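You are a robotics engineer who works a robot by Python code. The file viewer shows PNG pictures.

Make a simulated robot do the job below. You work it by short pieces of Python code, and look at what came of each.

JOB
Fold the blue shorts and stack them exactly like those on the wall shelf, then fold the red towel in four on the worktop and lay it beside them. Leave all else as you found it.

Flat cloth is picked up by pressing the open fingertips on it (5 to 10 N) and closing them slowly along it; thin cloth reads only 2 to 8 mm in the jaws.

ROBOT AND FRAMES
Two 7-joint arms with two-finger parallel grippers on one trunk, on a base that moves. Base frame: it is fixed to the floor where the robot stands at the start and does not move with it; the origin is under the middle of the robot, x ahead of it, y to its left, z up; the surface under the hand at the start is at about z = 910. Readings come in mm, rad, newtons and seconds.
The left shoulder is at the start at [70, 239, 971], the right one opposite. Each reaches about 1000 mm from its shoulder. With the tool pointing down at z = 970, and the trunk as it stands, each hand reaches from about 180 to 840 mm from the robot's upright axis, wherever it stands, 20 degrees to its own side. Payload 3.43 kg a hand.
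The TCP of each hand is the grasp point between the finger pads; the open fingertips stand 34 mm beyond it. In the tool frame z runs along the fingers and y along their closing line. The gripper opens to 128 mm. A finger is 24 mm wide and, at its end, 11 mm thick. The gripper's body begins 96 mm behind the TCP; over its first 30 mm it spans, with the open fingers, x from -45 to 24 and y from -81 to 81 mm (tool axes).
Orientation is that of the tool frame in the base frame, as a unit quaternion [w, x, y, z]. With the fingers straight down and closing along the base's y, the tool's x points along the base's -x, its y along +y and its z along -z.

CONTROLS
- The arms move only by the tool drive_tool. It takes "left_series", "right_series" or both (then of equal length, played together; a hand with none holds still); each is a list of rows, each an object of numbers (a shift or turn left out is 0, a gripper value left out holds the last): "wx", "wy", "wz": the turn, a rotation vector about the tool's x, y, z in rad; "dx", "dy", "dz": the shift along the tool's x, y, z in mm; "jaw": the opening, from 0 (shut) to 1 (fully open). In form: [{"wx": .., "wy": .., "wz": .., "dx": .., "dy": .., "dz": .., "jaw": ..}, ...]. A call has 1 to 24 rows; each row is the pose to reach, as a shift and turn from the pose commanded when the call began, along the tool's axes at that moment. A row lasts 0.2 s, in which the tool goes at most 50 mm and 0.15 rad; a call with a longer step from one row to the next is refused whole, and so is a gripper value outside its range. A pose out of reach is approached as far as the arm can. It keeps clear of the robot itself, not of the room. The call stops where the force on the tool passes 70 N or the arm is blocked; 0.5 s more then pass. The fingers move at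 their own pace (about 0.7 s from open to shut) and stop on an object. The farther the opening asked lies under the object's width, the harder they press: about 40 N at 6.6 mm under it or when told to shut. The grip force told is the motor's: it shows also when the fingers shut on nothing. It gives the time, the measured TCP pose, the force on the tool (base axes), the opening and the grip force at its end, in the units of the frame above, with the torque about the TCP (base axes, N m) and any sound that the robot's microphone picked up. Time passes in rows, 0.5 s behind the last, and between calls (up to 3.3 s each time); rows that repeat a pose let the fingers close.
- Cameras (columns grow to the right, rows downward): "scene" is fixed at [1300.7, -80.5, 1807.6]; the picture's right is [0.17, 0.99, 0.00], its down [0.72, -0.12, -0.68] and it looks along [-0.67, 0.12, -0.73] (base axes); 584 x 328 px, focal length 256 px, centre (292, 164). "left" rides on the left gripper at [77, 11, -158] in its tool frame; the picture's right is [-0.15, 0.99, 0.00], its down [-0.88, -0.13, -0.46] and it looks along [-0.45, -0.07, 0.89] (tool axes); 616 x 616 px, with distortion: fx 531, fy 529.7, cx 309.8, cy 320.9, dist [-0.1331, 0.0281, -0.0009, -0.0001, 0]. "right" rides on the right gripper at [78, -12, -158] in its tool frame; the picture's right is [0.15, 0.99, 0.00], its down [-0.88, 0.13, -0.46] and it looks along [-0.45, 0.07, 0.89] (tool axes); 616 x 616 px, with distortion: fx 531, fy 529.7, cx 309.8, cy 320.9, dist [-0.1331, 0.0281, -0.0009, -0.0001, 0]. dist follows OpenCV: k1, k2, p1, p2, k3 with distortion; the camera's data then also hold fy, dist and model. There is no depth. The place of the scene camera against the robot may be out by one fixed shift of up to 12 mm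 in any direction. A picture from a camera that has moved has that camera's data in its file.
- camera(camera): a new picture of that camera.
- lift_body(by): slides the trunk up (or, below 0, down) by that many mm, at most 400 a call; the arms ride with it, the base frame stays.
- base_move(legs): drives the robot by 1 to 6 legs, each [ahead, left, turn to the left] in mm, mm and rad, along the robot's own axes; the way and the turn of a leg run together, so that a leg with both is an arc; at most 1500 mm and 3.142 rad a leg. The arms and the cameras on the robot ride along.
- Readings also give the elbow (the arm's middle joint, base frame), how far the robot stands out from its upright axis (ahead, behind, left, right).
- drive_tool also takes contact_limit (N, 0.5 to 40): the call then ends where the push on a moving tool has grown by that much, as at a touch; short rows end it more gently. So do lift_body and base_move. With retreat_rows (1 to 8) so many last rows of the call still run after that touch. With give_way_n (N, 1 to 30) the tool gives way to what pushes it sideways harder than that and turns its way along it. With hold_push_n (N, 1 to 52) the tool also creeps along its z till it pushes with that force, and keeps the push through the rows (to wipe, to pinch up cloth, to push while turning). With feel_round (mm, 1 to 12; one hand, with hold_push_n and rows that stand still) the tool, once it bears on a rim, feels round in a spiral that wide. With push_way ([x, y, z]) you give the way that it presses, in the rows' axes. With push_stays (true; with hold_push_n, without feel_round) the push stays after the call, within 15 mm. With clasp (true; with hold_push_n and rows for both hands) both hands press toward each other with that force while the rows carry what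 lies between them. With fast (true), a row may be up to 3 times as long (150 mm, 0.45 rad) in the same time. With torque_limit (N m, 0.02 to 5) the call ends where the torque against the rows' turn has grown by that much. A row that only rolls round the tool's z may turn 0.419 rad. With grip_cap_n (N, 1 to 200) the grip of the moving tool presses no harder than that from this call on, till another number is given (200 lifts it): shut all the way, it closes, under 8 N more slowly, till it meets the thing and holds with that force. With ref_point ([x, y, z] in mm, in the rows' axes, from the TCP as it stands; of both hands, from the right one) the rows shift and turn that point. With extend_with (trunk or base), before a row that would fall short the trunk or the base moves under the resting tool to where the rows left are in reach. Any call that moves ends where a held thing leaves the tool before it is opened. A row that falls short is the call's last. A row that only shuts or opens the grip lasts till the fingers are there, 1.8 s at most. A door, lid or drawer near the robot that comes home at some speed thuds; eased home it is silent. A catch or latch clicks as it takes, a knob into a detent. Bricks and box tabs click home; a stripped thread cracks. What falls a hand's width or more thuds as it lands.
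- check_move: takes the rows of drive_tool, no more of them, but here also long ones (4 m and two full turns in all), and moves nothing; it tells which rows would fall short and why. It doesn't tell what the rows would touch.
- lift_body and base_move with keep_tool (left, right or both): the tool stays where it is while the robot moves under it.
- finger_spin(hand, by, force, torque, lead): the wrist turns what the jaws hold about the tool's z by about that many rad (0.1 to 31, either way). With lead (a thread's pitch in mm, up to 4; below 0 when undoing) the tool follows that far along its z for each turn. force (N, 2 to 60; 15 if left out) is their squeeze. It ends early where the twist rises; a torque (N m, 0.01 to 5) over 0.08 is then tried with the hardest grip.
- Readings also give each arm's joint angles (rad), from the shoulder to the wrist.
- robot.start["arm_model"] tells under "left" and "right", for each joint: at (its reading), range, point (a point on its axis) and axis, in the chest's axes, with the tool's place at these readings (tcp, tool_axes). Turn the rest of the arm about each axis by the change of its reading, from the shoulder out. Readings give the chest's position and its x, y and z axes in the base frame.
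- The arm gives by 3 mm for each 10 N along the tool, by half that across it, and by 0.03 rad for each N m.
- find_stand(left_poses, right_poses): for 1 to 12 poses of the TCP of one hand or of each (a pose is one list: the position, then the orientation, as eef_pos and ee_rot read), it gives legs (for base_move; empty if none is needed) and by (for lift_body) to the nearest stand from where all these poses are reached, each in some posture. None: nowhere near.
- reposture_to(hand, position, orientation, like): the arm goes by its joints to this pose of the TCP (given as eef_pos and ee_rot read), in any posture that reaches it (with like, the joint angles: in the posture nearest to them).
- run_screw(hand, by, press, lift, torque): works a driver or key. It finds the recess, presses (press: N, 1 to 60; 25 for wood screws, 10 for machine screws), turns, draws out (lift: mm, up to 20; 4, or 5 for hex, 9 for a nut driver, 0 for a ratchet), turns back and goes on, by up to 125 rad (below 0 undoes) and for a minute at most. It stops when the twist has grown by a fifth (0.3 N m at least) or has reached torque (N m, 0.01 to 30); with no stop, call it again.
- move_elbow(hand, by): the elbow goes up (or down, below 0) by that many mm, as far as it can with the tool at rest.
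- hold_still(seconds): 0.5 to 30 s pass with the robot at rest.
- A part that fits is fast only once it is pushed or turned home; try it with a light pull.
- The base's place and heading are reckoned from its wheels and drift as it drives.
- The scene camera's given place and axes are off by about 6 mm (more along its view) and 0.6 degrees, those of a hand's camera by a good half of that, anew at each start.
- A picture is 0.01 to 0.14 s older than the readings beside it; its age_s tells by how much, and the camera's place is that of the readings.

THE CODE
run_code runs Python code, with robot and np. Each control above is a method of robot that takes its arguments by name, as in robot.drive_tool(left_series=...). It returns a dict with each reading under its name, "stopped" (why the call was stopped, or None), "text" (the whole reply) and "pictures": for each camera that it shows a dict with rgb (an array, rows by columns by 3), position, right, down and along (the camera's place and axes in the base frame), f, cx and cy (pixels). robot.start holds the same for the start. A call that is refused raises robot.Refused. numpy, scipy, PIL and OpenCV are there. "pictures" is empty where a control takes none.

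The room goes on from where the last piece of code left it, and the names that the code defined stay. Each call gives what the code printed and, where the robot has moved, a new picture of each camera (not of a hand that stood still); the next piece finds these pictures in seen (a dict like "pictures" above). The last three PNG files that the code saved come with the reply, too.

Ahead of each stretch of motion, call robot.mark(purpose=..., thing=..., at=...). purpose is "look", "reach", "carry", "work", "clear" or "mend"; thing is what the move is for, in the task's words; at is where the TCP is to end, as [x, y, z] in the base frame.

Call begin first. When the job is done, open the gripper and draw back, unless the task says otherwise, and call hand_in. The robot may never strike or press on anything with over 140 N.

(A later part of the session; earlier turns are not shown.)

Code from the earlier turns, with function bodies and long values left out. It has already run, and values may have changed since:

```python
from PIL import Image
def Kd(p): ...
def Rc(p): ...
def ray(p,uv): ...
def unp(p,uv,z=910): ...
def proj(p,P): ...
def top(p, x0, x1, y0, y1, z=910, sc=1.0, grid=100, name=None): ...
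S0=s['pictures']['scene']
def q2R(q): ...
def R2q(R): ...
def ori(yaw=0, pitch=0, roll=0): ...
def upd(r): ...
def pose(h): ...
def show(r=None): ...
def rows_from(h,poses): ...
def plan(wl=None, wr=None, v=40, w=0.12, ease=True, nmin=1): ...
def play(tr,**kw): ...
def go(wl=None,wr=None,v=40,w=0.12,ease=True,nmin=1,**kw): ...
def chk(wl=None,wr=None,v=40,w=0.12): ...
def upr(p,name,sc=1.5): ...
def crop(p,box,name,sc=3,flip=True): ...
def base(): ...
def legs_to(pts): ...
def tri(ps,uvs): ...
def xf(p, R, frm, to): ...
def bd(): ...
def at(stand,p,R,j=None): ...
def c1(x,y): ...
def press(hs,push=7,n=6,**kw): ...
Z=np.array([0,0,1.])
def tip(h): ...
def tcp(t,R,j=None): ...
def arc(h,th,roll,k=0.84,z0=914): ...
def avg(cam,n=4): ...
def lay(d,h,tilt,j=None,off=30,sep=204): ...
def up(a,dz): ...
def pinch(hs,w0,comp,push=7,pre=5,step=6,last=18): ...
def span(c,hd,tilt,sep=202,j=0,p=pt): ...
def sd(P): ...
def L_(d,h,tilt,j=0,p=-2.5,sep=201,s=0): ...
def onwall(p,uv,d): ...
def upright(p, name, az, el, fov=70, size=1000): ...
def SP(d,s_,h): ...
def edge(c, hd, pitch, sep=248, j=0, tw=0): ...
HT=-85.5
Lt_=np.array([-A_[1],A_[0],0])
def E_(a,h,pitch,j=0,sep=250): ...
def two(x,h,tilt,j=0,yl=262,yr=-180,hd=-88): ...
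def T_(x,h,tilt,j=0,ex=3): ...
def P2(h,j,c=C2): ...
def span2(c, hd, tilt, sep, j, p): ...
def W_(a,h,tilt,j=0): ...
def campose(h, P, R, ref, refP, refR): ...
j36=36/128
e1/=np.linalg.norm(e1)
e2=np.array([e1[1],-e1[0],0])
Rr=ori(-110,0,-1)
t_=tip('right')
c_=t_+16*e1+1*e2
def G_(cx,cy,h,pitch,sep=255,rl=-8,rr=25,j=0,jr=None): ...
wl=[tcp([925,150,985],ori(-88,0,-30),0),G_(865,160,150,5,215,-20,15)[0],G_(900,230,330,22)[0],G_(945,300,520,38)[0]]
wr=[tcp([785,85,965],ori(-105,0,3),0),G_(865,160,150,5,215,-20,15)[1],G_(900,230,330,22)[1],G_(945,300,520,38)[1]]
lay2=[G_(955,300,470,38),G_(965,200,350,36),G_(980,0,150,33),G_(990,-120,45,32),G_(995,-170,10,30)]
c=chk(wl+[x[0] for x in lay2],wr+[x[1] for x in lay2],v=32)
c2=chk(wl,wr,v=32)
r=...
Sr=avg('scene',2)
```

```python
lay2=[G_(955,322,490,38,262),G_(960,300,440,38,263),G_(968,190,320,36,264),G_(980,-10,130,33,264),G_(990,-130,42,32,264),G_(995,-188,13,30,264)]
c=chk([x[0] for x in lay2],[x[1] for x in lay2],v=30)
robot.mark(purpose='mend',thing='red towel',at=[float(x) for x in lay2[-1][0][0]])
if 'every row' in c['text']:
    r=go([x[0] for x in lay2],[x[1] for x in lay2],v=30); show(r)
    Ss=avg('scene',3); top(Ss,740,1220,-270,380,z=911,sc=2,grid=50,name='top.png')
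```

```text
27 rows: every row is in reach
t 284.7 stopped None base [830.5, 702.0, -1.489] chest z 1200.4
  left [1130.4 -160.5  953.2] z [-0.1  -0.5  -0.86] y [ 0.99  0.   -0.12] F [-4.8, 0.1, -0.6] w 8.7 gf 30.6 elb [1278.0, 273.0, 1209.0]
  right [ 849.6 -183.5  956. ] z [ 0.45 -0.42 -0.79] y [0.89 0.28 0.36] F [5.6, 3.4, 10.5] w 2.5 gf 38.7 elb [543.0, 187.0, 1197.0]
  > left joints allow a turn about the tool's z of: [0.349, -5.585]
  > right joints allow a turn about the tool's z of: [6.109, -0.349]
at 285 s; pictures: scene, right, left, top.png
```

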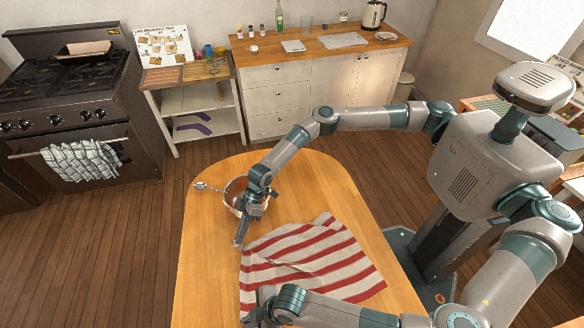

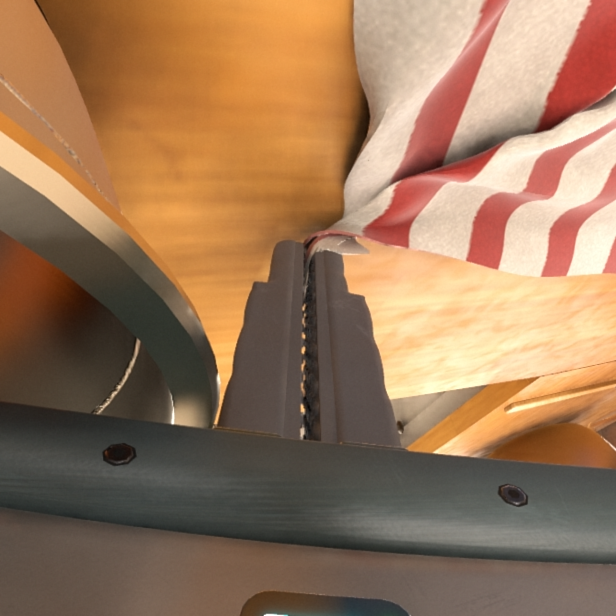

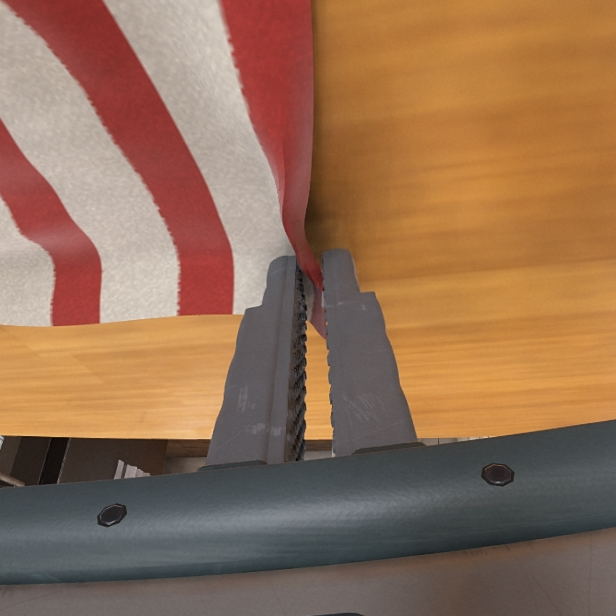

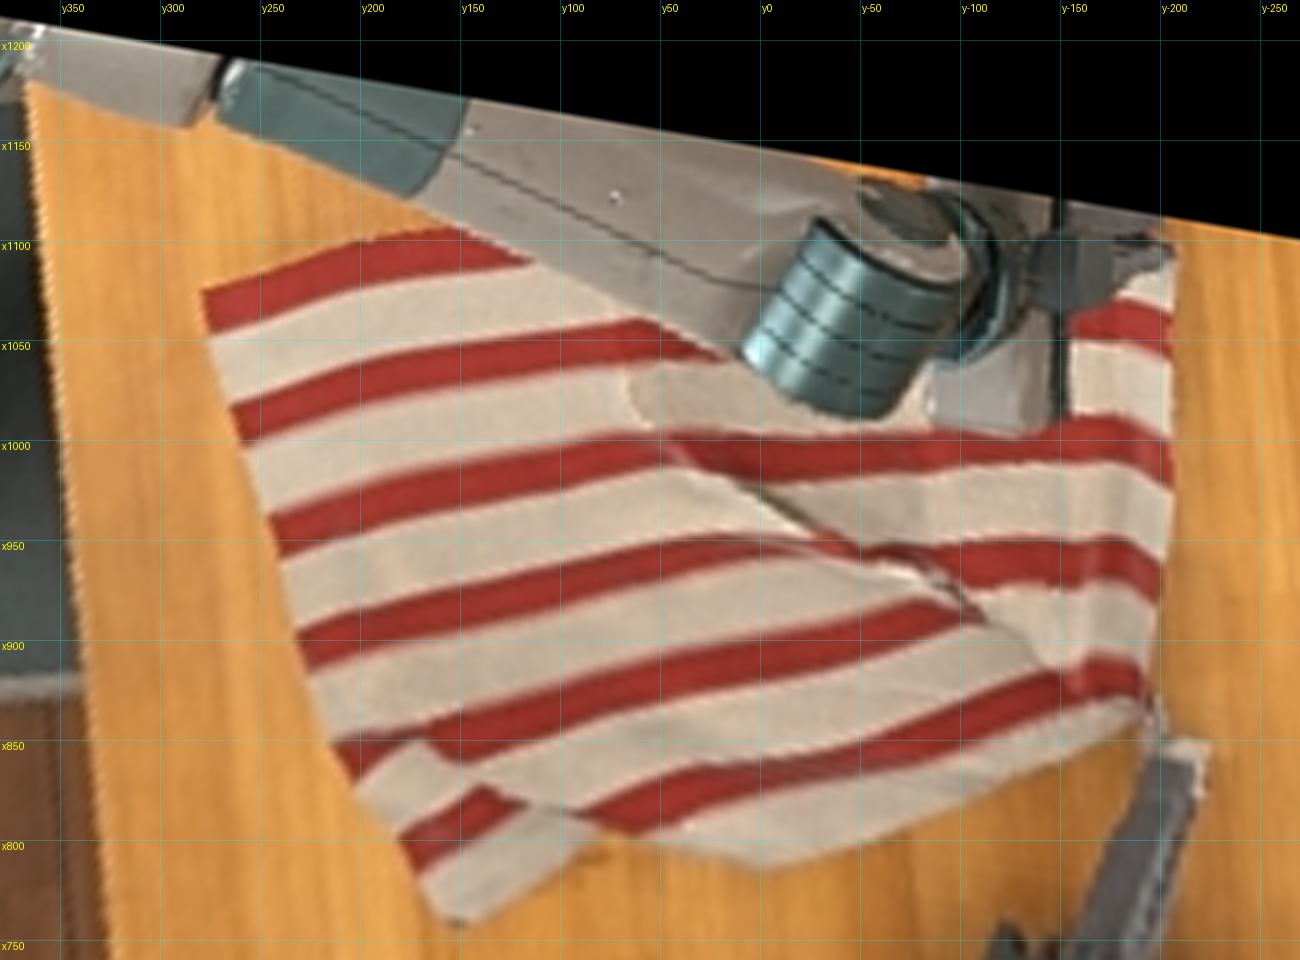

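```python
robot.mark(purpose='mend',thing='red towel',at=[1130,-120,1040])
seq=[G_(998,-186,40,30,258,rr=20),G_(1000,-140,100,30,258,rr=15)]
r=go([x[0] for x in seq],[x[1] for x in seq],v=20); show(r)
Ss=avg('scene',3)
a=np.hstack([S0['rgb'][160:240,190:290],Ss['rgb'][160:240,190:290]]); Image.fromarray(a).resize((1400,560),Image.LANCZOS).save('s.png')
```

```text
t 286.8 stopped None base [830.5, 701.9, -1.489] chest z 1200.7
  left [1132.  -113.8 1037.8] z [-0.1  -0.5  -0.86] y [ 0.99  0.01 -0.12] F [-3.3, -0.3, -1.4] w 8.4 gf 30.3 elb [1321.0, 305.0, 1262.0]
  right [ 858.6 -135.7 1031.2] z [ 0.3  -0.46 -0.83] y [0.95 0.21 0.23] F [3.4, 0.2, -0.1] w 2.5 gf 38.3 elb [534.0, 198.0, 1290.0]
  > left joints allow a turn about the tool's z of: [0.524, -5.411]
  > right joints allow a turn about the tool's z of: [5.411, -0.698]
at 287 s; pictures: scene, right, left, s.png
```

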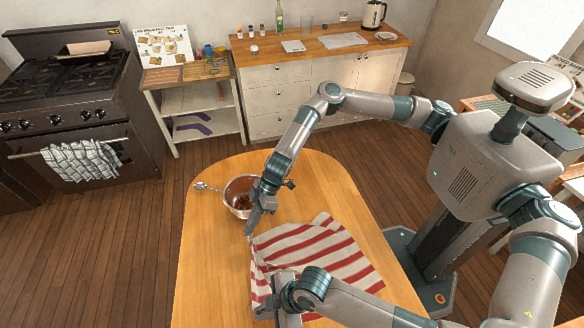

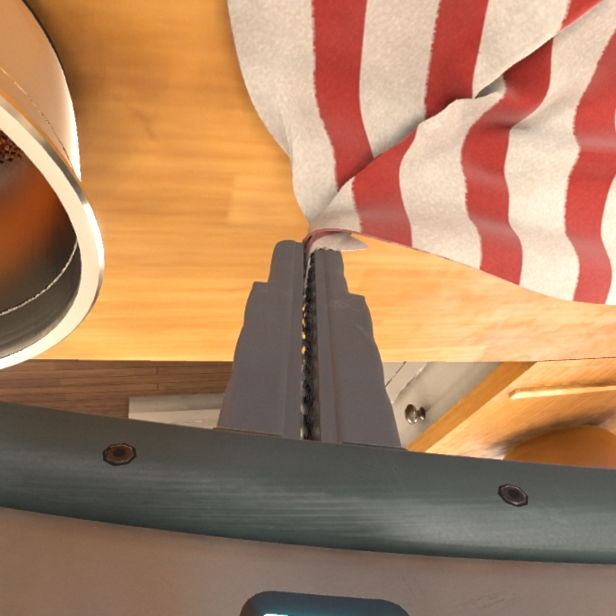

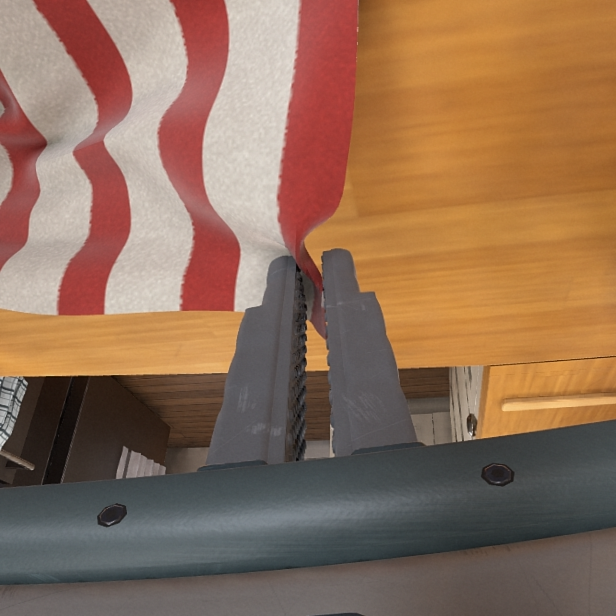

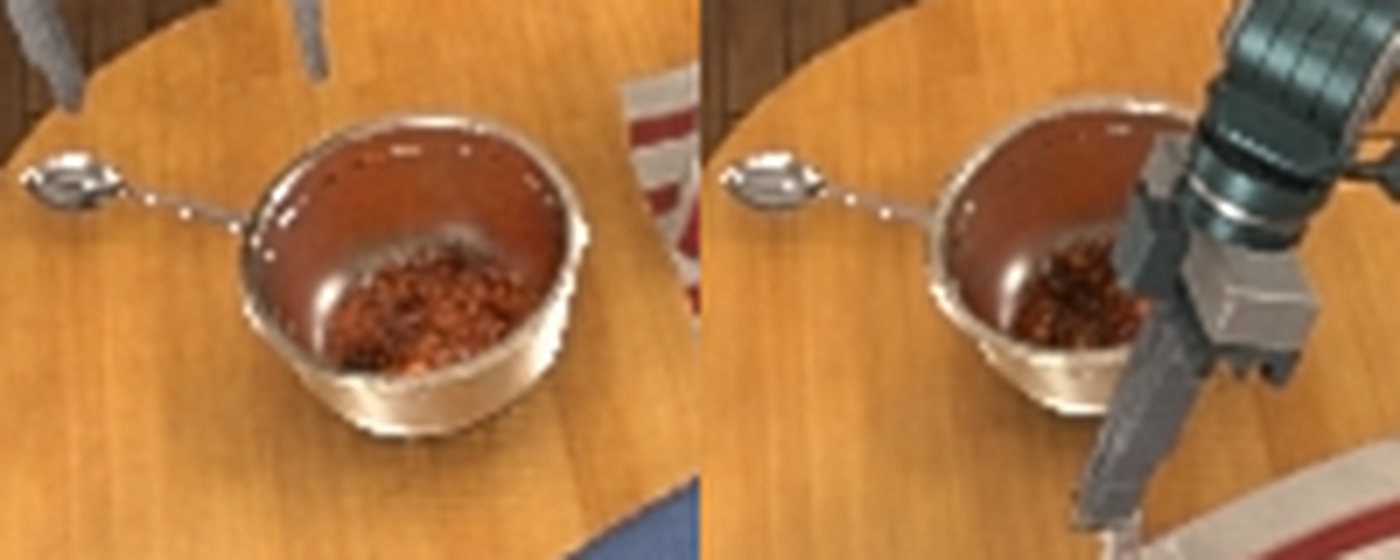

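```python
robot.mark(purpose='mend',thing='red towel',at=[1105,410,1170])
seq=[G_(975,30,290,32,254,-5,12),G_(925,292,512,38,254,-5,12)]
Sd=(900,805,-85)
def H_(y,h,pitch,sep=254,**k): return G_(1010-(y+180)*0.0787*0.55,y,h,pitch,sep,-5,10,**k)
dn=[H_(398,400,30),H_(392,235,18),H_(300,150,14),H_(150,70,14),H_(30,35,18)]
c=chk([x[0] for x in seq],[x[1] for x in seq],v=36)
c2=chk([seq[-1][0]]+[at(Sd,*x[0]) for x in dn],[seq[-1][1]]+[at(Sd,*x[1]) for x in dn],v=36)
if 'every row' in c['text'] and 'every row' in c2['text']:
    r=go([x[0] for x in seq],[x[1] for x in seq],v=36); show(r)
    r=upd(robot.base_move(legs=legs_to([Sd]))); show(r)
    r=go([x[0] for x in dn[:2]],[x[1] for x in dn[:2]],v=32); show(r)
```

```text
18 rows: every row is in reach
64 rows: every row is in reach
t 291.4 stopped None base [830.5, 701.9, -1.489] chest z 1200.7
  left [1049.5  323.3 1448. ] z [-0.03 -0.62 -0.79] y [ 1.    0.03 -0.07] F [0.4, -0.5, -1.3] w 8.4 gf 28.8 elb [1361.0, 533.0, 1500.0]
  right [ 789.6  301.  1449. ] z [ 0.25 -0.58 -0.77] y [0.97 0.2  0.16] F [0.3, 0.4, 0.0] w 2.2 gf 38.1 elb [404.0, 431.0, 1538.0]
  > left joints allow a turn about the tool's z of: [1.222, -4.887]
  > right joints allow a turn about the tool's z of: [4.712, -1.396]
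t 293.6 stopped None base [903.5, 806.6, -1.486] chest z 1200.7
  left [1123.3  433.5 1448.4] z [-0.03 -0.62 -0.78] y [ 1.    0.03 -0.07] F [0.4, -1.3, -0.4] w 8.4 gf 29.3 elb [1432.0, 642.0, 1500.0]
  right [ 864.2  411.3 1450.2] z [ 0.25 -0.58 -0.77] y [0.97 0.2  0.16] F [0.3, 0.8, -0.1] w 2.2 gf 38.1 elb [478.0, 537.0, 1540.0]
t 297.1 stopped None base [903.4, 806.5, -1.486] chest z 1201.2
  left [1112.4  411.2 1176.7] z [-0.06 -0.31 -0.95] y [ 1.    0.05 -0.08] F [-0.4, -0.1, -0.8] w 8.4 gf 29.2 elb [1459.0, 552.0, 1411.0]
  right [ 851.3  390.1 1176.2] z [ 0.2  -0.29 -0.94] y [0.98 0.13 0.17] F [0.4, 0.2, 0.7] w 2.2 gf 38.6 elb [470.0, 431.0, 1450.0]
  > left joints allow a turn about the tool's z of: [1.396, -4.887]
  > right joints allow a turn about the tool's z of: [4.887, -1.571]
at 298 s; pictures: scene, right, left
```

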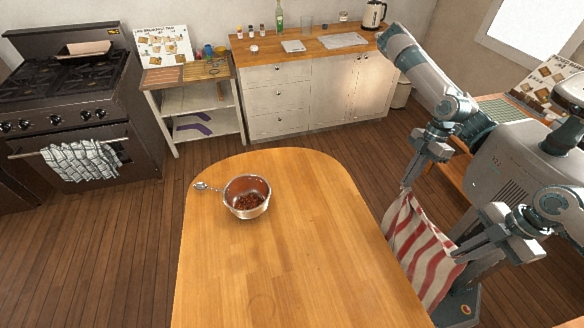

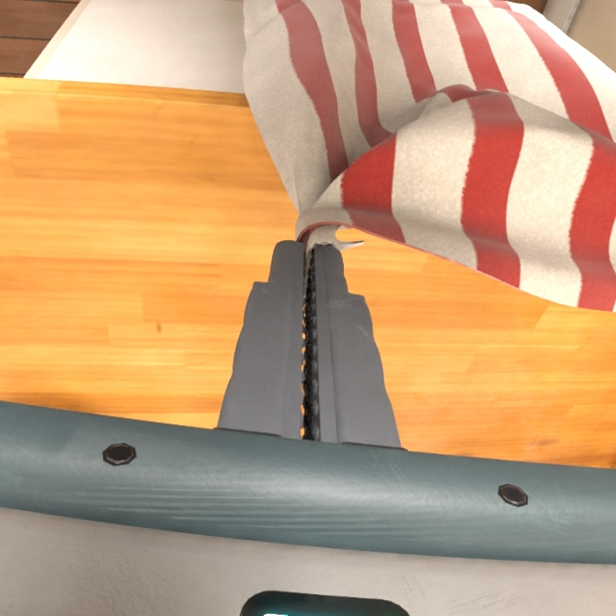

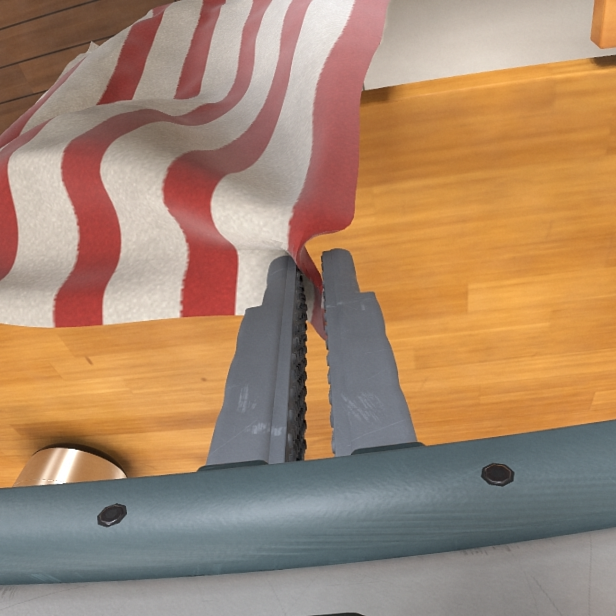

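```python
def H_(y,h,pitch,sep=254,rl=-5,rr=10,**k): return G_(985+(392-y)*0.0787,y,h,pitch,sep,rl,rr,**k)
dn=[H_(300,150,14),H_(160,70,12),H_(20,30,14)]
c=chk([x[0] for x in dn],[x[1] for x in dn],v=30)
robot.mark(purpose='mend',thing='red towel',at=[1155,-160,965])
if 'every row' in c['text']:
    r=go([x[0] for x in dn],[x[1] for x in dn],v=30); show(r)
    r=upd(robot.base_move(legs=[[190.0,0.0,0.0]])); show(r)
    Ss=avg('scene',3); top(Ss,740,1220,-270,380,z=911,sc=2,grid=50,name='top.png')
```

```text
16 rows: every row is in reach
t 303.3 stopped None base [903.4, 806.5, -1.486] chest z 1199.9
  left [1144.5   38.1  973.3] z [-0.07 -0.25 -0.97] y [ 1.    0.05 -0.08] F [-1.7, 0.4, -0.8] w 8.4 gf 29.8 elb [1344.0, 382.0, 1254.0]
  right [881.2  17.2 972.8] z [ 0.19 -0.22 -0.96] y [0.98 0.12 0.17] F [0.5, 0.3, 0.1] w 2.5 gf 38.1 elb [590.0, 301.0, 1258.1]
  > left joints allow a turn about the tool's z of: [0.524, -5.411]
  > right joints allow a turn about the tool's z of: [5.585, -0.698]
t 306.0 stopped None base [917.6, 624.3, -1.489] chest z 1199.9
  left [1158.7 -146.   972.3] z [-0.07 -0.25 -0.97] y [ 1.    0.05 -0.08] F [-2.0, 0.2, 0.2] w 8.4 gf 29.9 elb [1359.0, 198.0, 1253.0]
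  right [ 895.6 -166.1  971.6] z [ 0.19 -0.22 -0.96] y [0.98 0.12 0.17] F [0.5, 0.5, 0.4] w 2.5 gf 37.9 elb [605.0, 120.0, 1258.0]
at 306 s; pictures: scene, right, left, top.png
```

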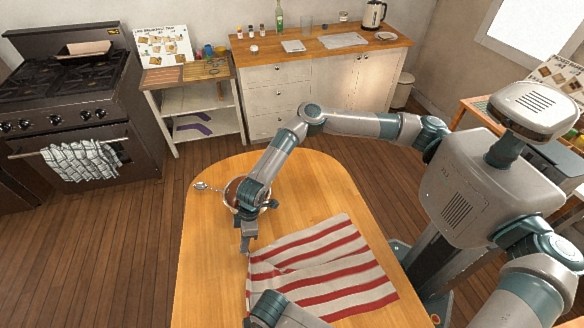

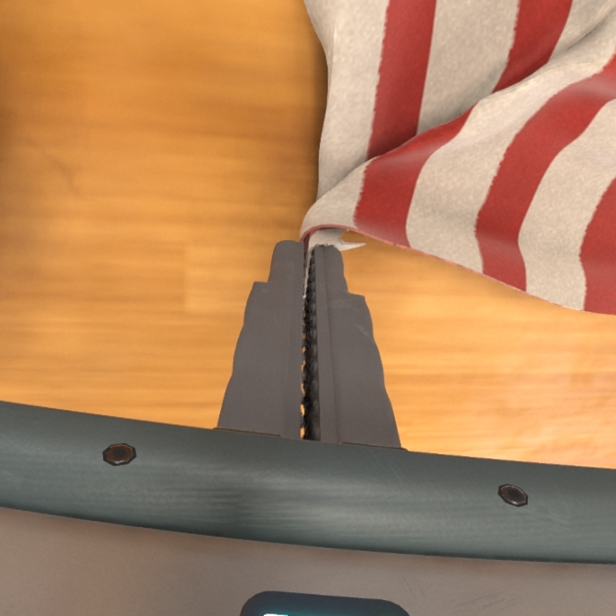

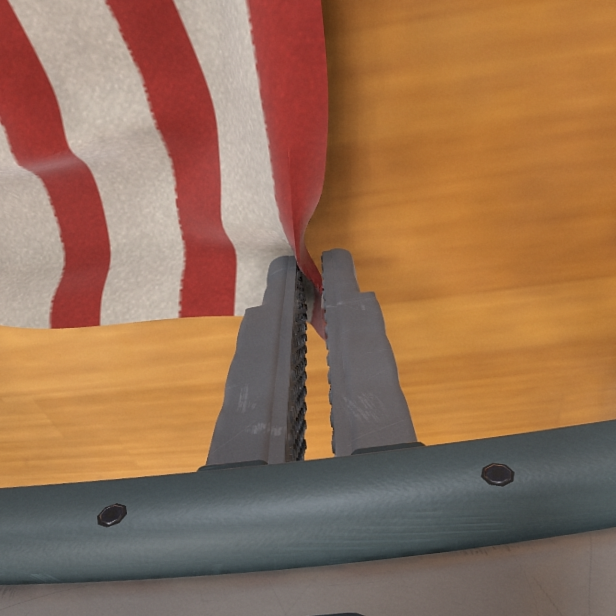

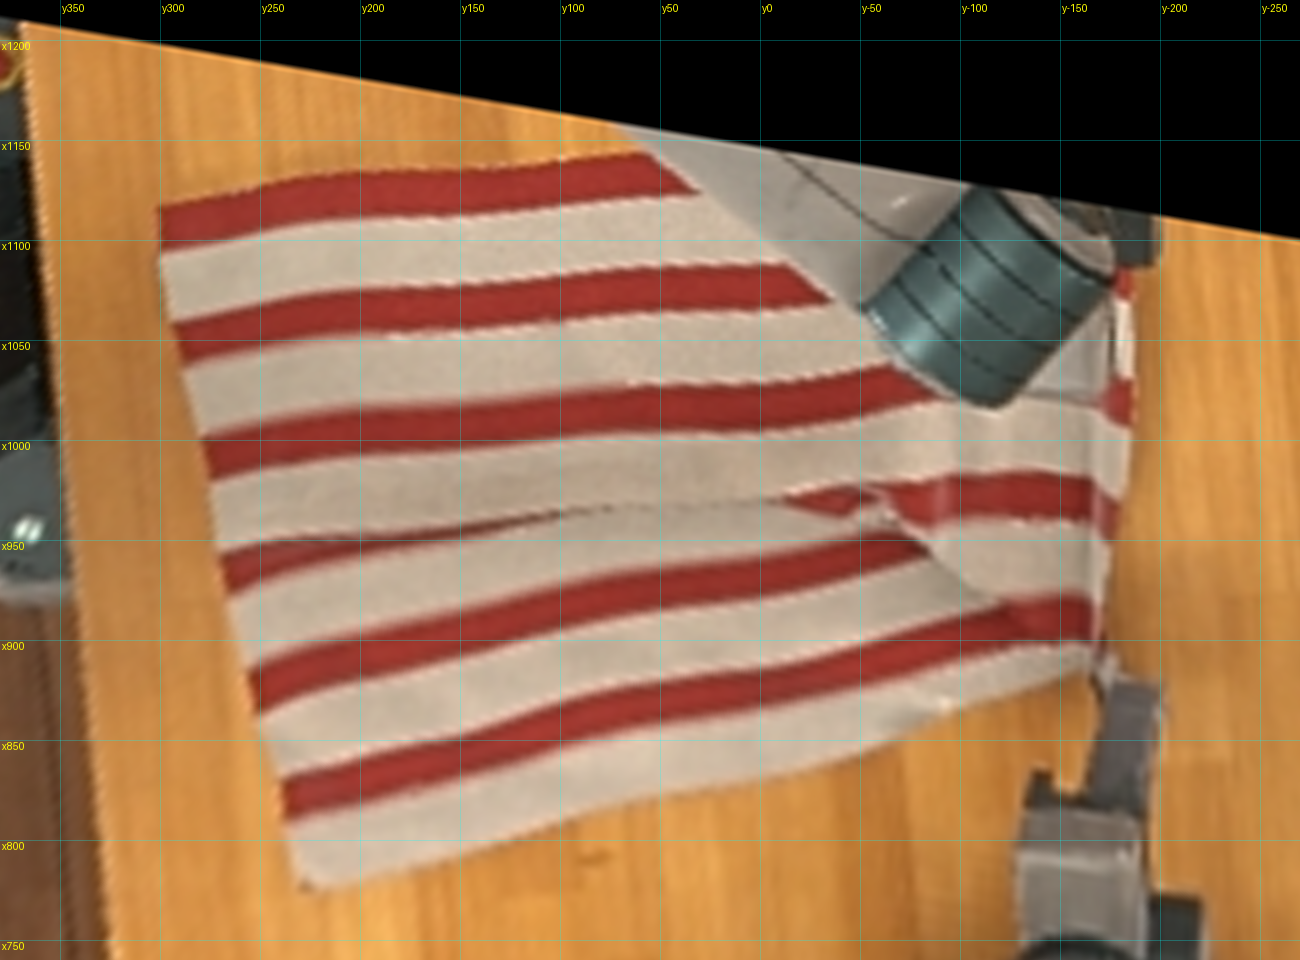

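```python
tR=tip('right'); tL=tip('left'); print(tL,tR)
RR=ori(HT,10,0)
wl=[tcp([tL[0],tL[1],924],ori(HT,12,-5),0)]*5
wr=[tcp([tR[0],tR[1],922],ori(HT,12,6),0),tcp([tR[0]-8,tR[1],920],ori(HT,10,2),0.15),tcp([tR[0]-22,tR[1]-3,920],RR,0.3),tcp([tR[0]-36,tR[1]-8,926],RR,0.3),tcp([tR[0]-20,tR[1]+15,1000],RR,0.33)]
robot.mark(purpose='mend',thing='red towel',at=[float(x) for x in wr[-1][0]])
r=go(wl[:4],wr[:4],v=9); r=go(None,wr[4:],v=25); show(r)
```

```text
[1156.38707853 -154.37195187  939.42811511] [ 902.12386884 -173.62382285  939.09105931]
t 309.6 stopped None base [917.6, 624.4, -1.489] chest z 1199.9
  left [1159.1 -146.6  957.9] z [-0.07 -0.22 -0.97] y [ 0.99  0.06 -0.09] F [-0.3, -0.3, -0.1] w 8.4 gf 29.0 elb [1353.0, 194.0, 1244.0]
  right [ 882.  -152.1 1032.9] z [ 0.01 -0.17 -0.99] y [ 1.    0.08 -0.  ] F [-0.2, 0.7, 0.6] w 42.5 gf 0.0 elb [631.0, 124.0, 1301.0]
  > right joints allow a turn about the tool's z of: [5.411, -0.698]
at 310 s; pictures: scene, right, left
```

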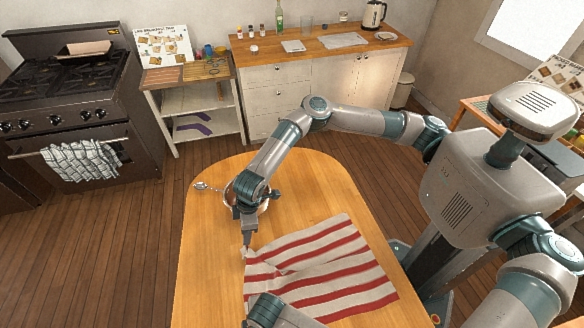

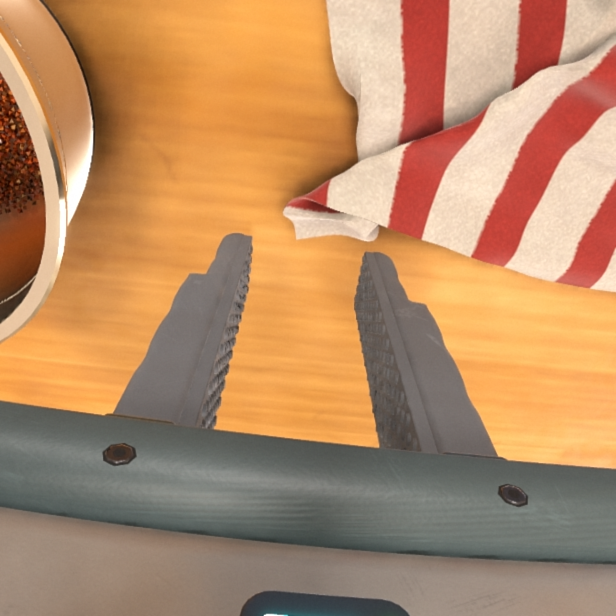

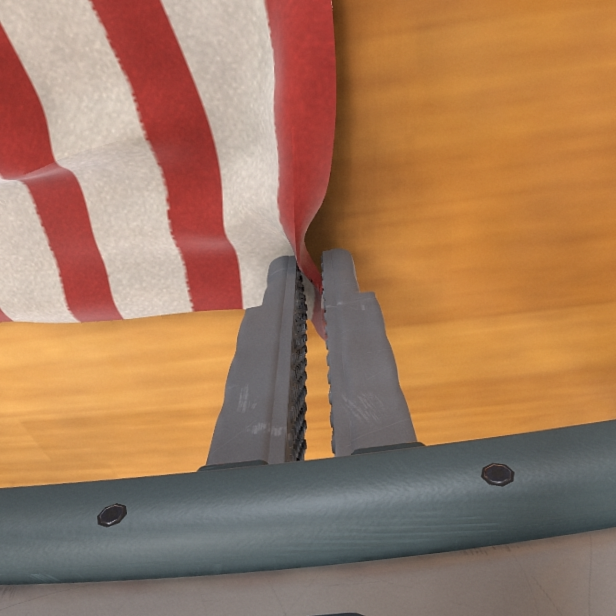

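```python
Rt_=avg('right',4); crop(Rt_,(260,60,500,270),'r.png',5,False)
top(Rt_,800,1050,-250,0,z=915,sc=4,grid=50,name='tr.png')
Ss=avg('scene',6); top(Ss,740,1100,-270,120,z=913,sc=3,grid=50,name='top.png')
```

```text
at 310 s; pictures: r.png, tr.png, top.png
```

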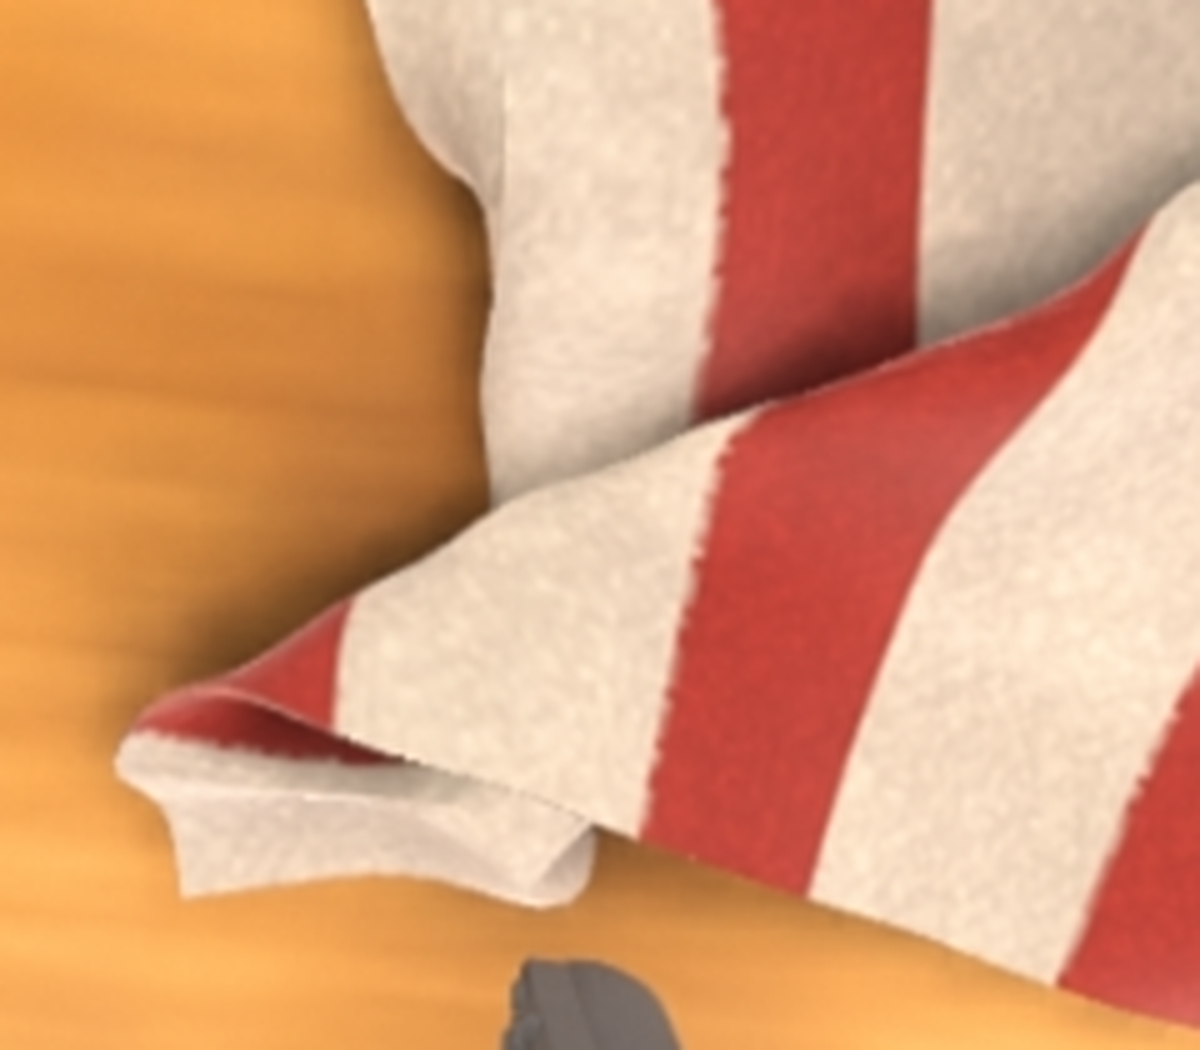

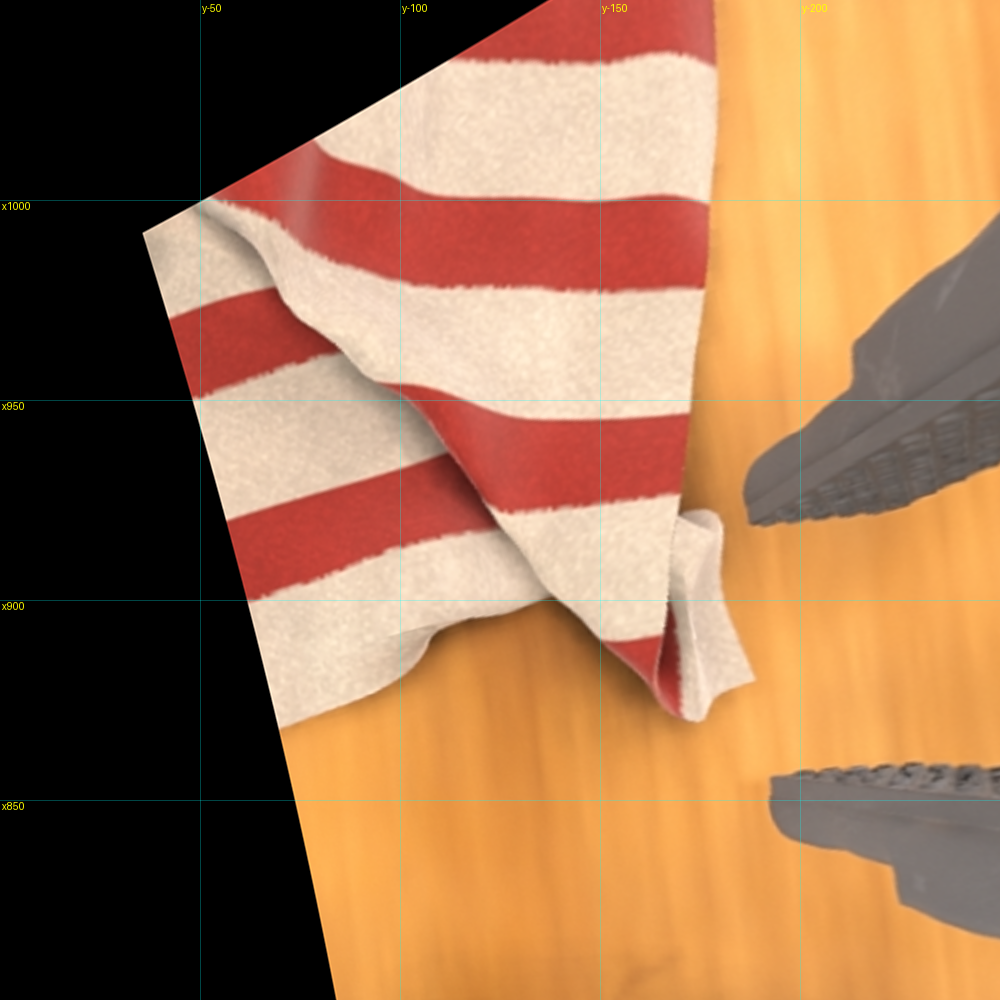

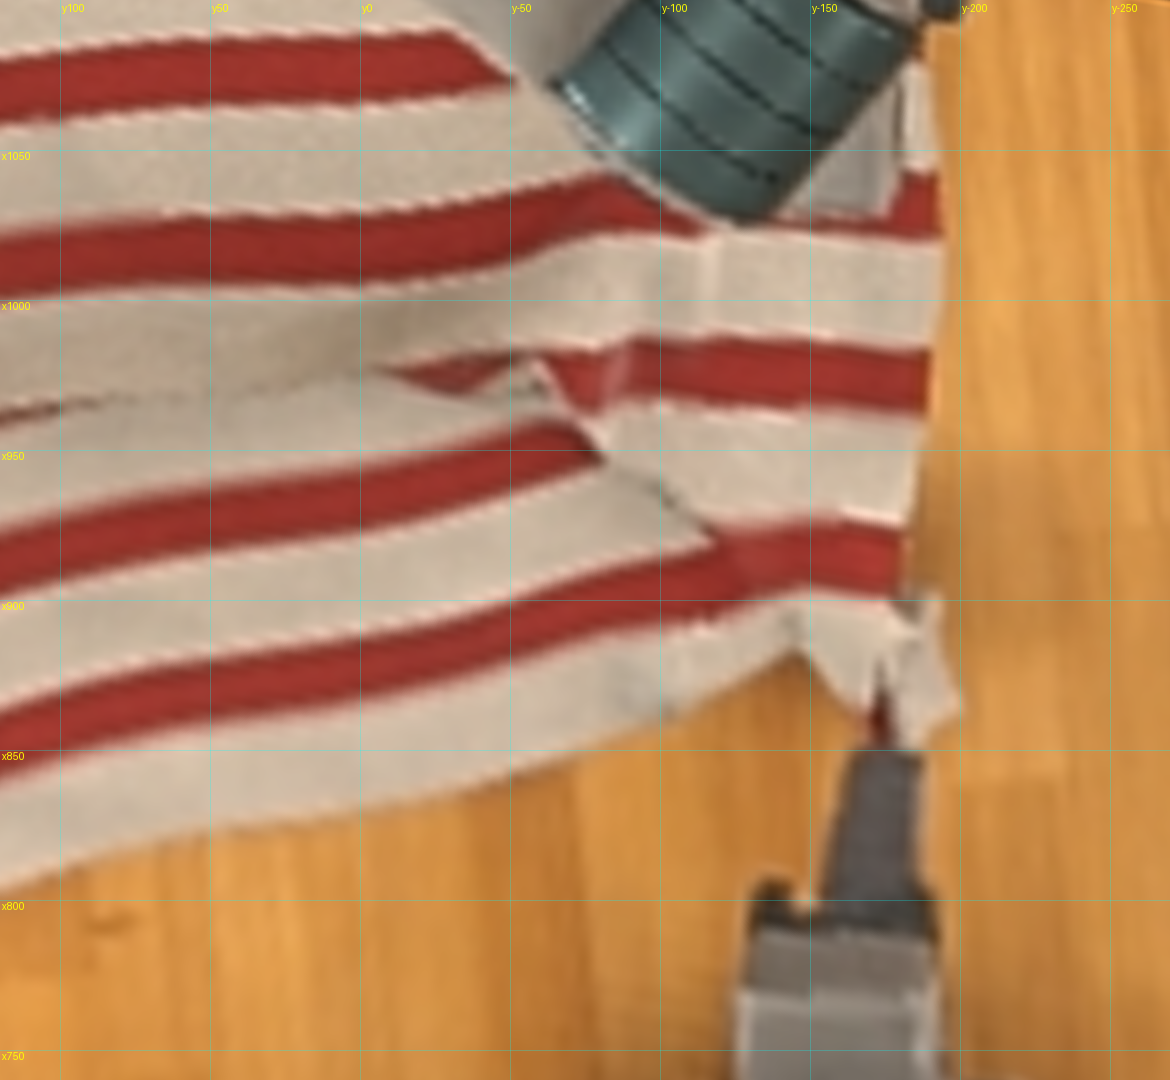

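```python
tL=tip('left'); RL=ori(HT,10,0)
robot.mark(purpose='clear',thing='red towel',at=[1190,-130,1050])
wl=[tcp([tL[0],tL[1],920],ori(HT,12,-3),0),tcp([tL[0]+10,tL[1],918],RL,0.2),tcp([tL[0]+30,tL[1],917],RL,0.33),tcp([tL[0]+62,tL[1],921],RL,0.33),tcp([tL[0]+55,tL[1]+25,1000],RL,0.39)]
r=go(wl[:4],None,v=11); show(r)
jt=50/128; Sa=(620,572,-37)
tgtL=tcp([955,245,1070],ori(-84,0),jt); tgtR=tcp([1000,-125,1070],ori(-87,0),jt)
wl=[tcp([tL[0]+45,tL[1]+40,1030],RL,jt),at(Sa,*tgtL)]; wr=[tcp([850,-120,1075],RR,jt),at(Sa,*tgtR)]
print(wl[-1][0],wr[-1][0])
c=chk(wl,wr)
robot.mark(purpose='reach',thing='red towel',at=[float(x) for x in tgtL[0]])
if 'every row' in c['text']:
    r=go(wl,wr); show(r)
    r=upd(robot.base_move(legs=legs_to([Sa]))); show(r)
```

```text
t 312.0 stopped None base [917.6, 624.4, -1.489] chest z 1200.0
  left [1217.3 -147.8  954.3] z [ 0.02 -0.17 -0.99] y [1.   0.08 0.  ] F [0.0, -0.3, -0.7] w 42.2 gf 0.2 elb [1361.0, 198.0, 1243.0]
  right [ 881.8 -152.4 1032.9] z [ 0.01 -0.17 -0.99] y [ 1.    0.08 -0.  ] F [0.3, 0.8, 0.1] w 42.5 gf 0.0 elb [631.0, 124.0, 1301.0]
  > left joints allow a turn about the tool's z of: [0.349, -5.585]
[ 896.19198349  156.75088279 1104.        ] [ 649.8057296  -122.92538344 1104.        ]
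17 rows: every row is in reach
t 316.9 stopped None base [917.6, 624.4, -1.489] chest z 1200.0
  left [ 895.9  156.4 1103.8] z [ 0.  0. -1.] y [ 0.74 -0.68 -0.  ] F [-1.4, -0.2, 0.9] w 50.2 gf 0.0 elb [1233.0, 190.0, 1374.0]
  right [ 648.7 -122.  1104.2] z [ 0. -0. -1.] y [ 0.7  -0.71  0.  ] F [-1.3, 1.6, 2.4] w 50.5 gf 0.2 elb [489.0, 183.0, 1340.0]
  > left joints allow a turn about the tool's z of: [0.698, -5.061]
  > right joints allow a turn about the tool's z of: [4.887, -1.222]
t 319.6 stopped None base [627.4, 571.1, -0.66] chest z 1199.9
  left [ 959.8  236.8 1103.6] z [-0.  0. -1.] y [ 1.    0.09 -0.  ] F [-0.5, -1.4, 0.6] w 50.2 gf 0.0 elb [1162.0, 508.0, 1374.0]
  right [ 997.5 -133.1 1103.9] z [ 0. -0. -1.] y [1.   0.03 0.  ] F [-1.7, -0.1, 1.9] w 50.5 gf 0.1 elb [664.0, -45.0, 1341.0]
at 320 s; pictures: scene, right, left
```

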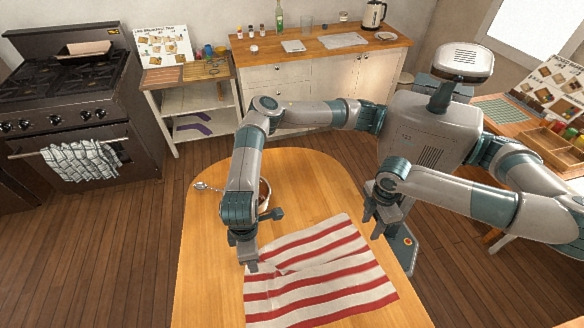

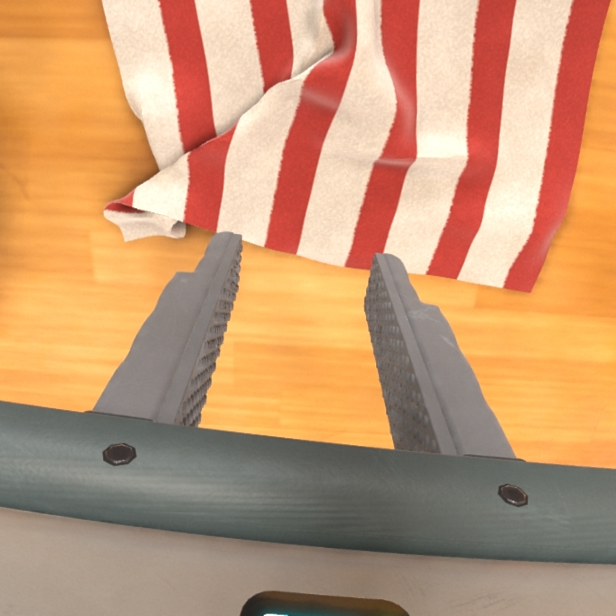

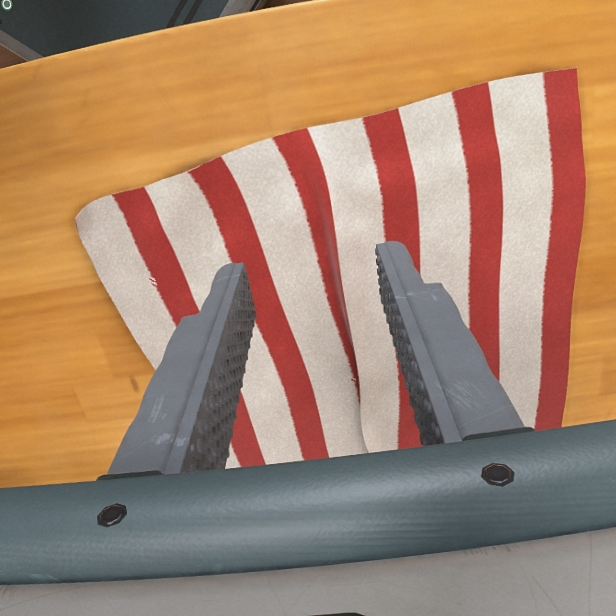

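```python
Lu,Ru=avg('left',2),avg('right',2)
rn=unp(Lu,[(577,68)],911)[0]+[-2,4,0]; rf=unp(Ru,[(532,292)],911)[0]+[1.5,0,0]; print('red edge',rn,rf,np.linalg.norm(rn-rf))
n_=unp(Lu,[(308,127),(319,160)],911)+[-2,4,0]; f_=unp(Ru,[(296,254),(302,220)],912)+[1.5,0,0]; print(n_,f_)
un=(n_[1]-n_[0]); un/=np.linalg.norm(un); uf=f_[1]-f_[0]; uf/=np.linalg.norm(uf)
pn=n_[0]+21*un; pf=f_[0]+21*uf; print(pn,pf,np.degrees(np.arctan2(un[1],un[0])),np.degrees(np.arctan2(-uf[1],-uf[0])))
Rn=ori(-81,0); Rf_=ori(-89,0)
robot.mark(purpose='reach',thing='red towel',at=[float(pn[0]),float(pn[1]),946])
r=go([tcp([pn[0],pn[1],960],Rn,jt),tcp([pn[0],pn[1],914],Rn,jt)],[tcp([pf[0],pf[1],960],Rf_,jt),tcp([pf[0],pf[1],913],Rf_,jt)],v=28); show(r)
robot.mark(purpose='work',thing='red towel',at=[float(pn[0]),float(pn[1]),945])
r=press(['left','right'],9,5); show(r)
if r['left_wrist_force'][2]>5 and r['right_wrist_force'][2]>6:
    r=pinch(['left','right'],50,dict(left=0,right=0),push=9,pre=1,last=14); show(r)
```

```text
red edge [1129.97422604  306.80561009  911.        ] [1175.89418907 -180.81124606  911.        ] 489.77427597793985
[[958.68672554 276.70318222 911.        ]
 [964.51910982 255.39295359 911.        ]] [[ 999.37460074 -182.92923232  912.        ]
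 [ 999.2970461  -158.07196334  912.        ]]
[964.23032817 256.44809719 911.        ] [ 999.30908109 -161.92933453  912.        ] -74.69358294215724 -89.82123782435498
t 321.4 stopped None base [627.3, 571.1, -0.66] chest z 1199.6
  left [963.8 256.7 948.1] z [-0. -0. -1.] y [ 0.99  0.16 -0.  ] F [0.0, -1.3, 1.0] w 50.2 gf 0.0 elb [1187.0, 494.0, 1285.0]
  right [ 998.1 -161.8  947.1] z [ 0.  0. -1.] y [1.   0.02 0.  ] F [-1.8, -0.5, 1.9] w 50.5 gf 0.1 elb [678.0, -60.0, 1261.0]
  > left joints allow a turn about the tool's z of: [0.873, -5.76]
  > right joints allow a turn about the tool's z of: [4.887, -1.222]
t 322.8 stopped None base [627.4, 571.1, -0.66] chest z 1199.6
  left [963.7 256.4 945.7] z [ 0. -0. -1.] y [ 0.99  0.16 -0.  ] F [0.9, -0.6, 8.2] w 50.2 gf 0.1 elb [1186.0, 492.0, 1282.0]
  right [ 998.1 -162.1  945.3] z [ 0. -0. -1.] y [1.   0.02 0.  ] F [-1.4, 0.1, 7.8] w 50.2 gf 0.0 elb [679.0, -60.0, 1259.0]
  > left joints allow a turn about the tool's z of: [0.873, -5.585]
  > right joints allow a turn about the tool's z of: [4.887, -1.222]
t 330.7 stopped None base [627.3, 571.1, -0.66] chest z 1199.6
  left [963.6 256.  945.7] z [ 0.  0. -1.] y [0.99 0.16 0.  ] F [0.9, -1.0, 8.5] w 2.5 gf 14.0 elb [1186.0, 491.0, 1281.0]
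  right [ 998.1 -162.2  945.3] z [ 0. -0. -1.] y [1.   0.02 0.  ] F [-1.9, 0.4, 8.2] w 2.8 gf 17.9 elb [679.0, -60.0, 1258.0]
  > left joints allow a turn about the tool's z of: [0.873, -5.585]
  > right joints allow a turn about the tool's z of: [4.887, -1.222]
at 331 s; pictures: scene, right, left
```

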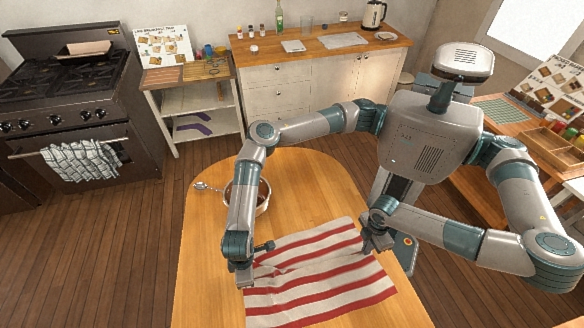

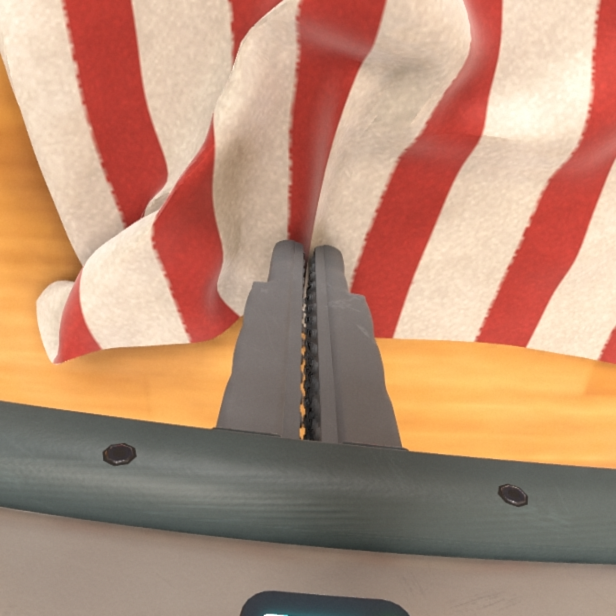

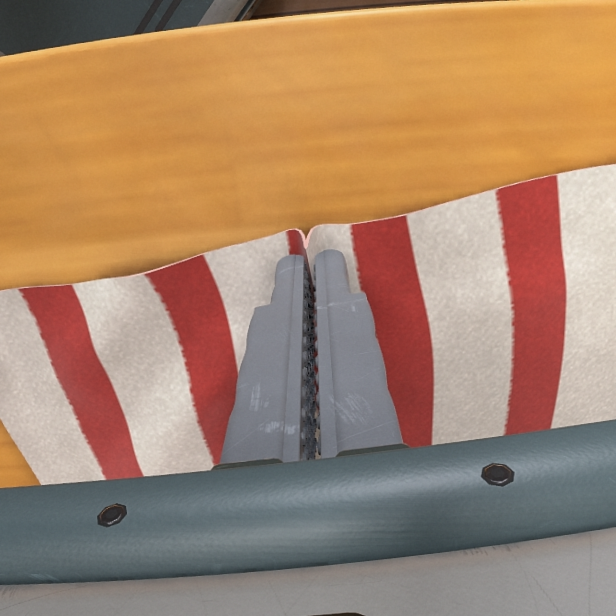

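```python
hd1=-86.5; dvec=-np.array([np.cos(np.radians(hd1)),np.sin(np.radians(hd1)),0]); nx=np.array([dvec[1],-dvec[0],0]); M0=np.array([985,52,910.]); ln=446
def T_(x,h,tilt,j=0,ex=0):
    c=M0+nx*x+Z*h; R=ori(hd1,0,tilt)
    return tcp(c+dvec*(ln+ex)/2,R,j),tcp(c-dvec*(ln+ex)/2,R,j)
seq=[T_(-2,45,0,ex=-18),T_(0,130,0,ex=-4),T_(20,205,6),T_(90,215,15)]
c=chk([x[0] for x in seq],[x[1] for x in seq],v=26)
if 'every row' in c['text']:
    robot.mark(purpose='work',thing='red towel',at=[float(x) for x in seq[-1][0][0]])
    r=go([x[0] for x in seq],[x[1] for x in seq],v=26); show(r)
    Sk=avg('scene',2); crop(Sk,(220,180,440,328),'s.png',6,False)
```

```text
12 rows: every row is in reach
t 333.6 stopped None base [627.4, 571.1, -0.66] chest z 1199.8
  left [1052.6  280.4 1155. ] z [ 0.26  0.01 -0.97] y [0.96 0.06 0.26] F [-0.2, -2.0, 0.8] w 2.5 gf 14.3 elb [1168.0, 567.0, 1418.0]
  right [1081.3 -165.5 1153.8] z [ 0.25  0.02 -0.97] y [0.97 0.05 0.25] F [-1.8, -0.3, 1.7] w 2.5 gf 16.8 elb [712.0, -28.0, 1333.0]
  > left joints allow a turn about the tool's z of: [0.524, -6.109]
  > right joints allow a turn about the tool's z of: [5.061, -1.047]
at 335 s; pictures: scene, right, left, s.png
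```

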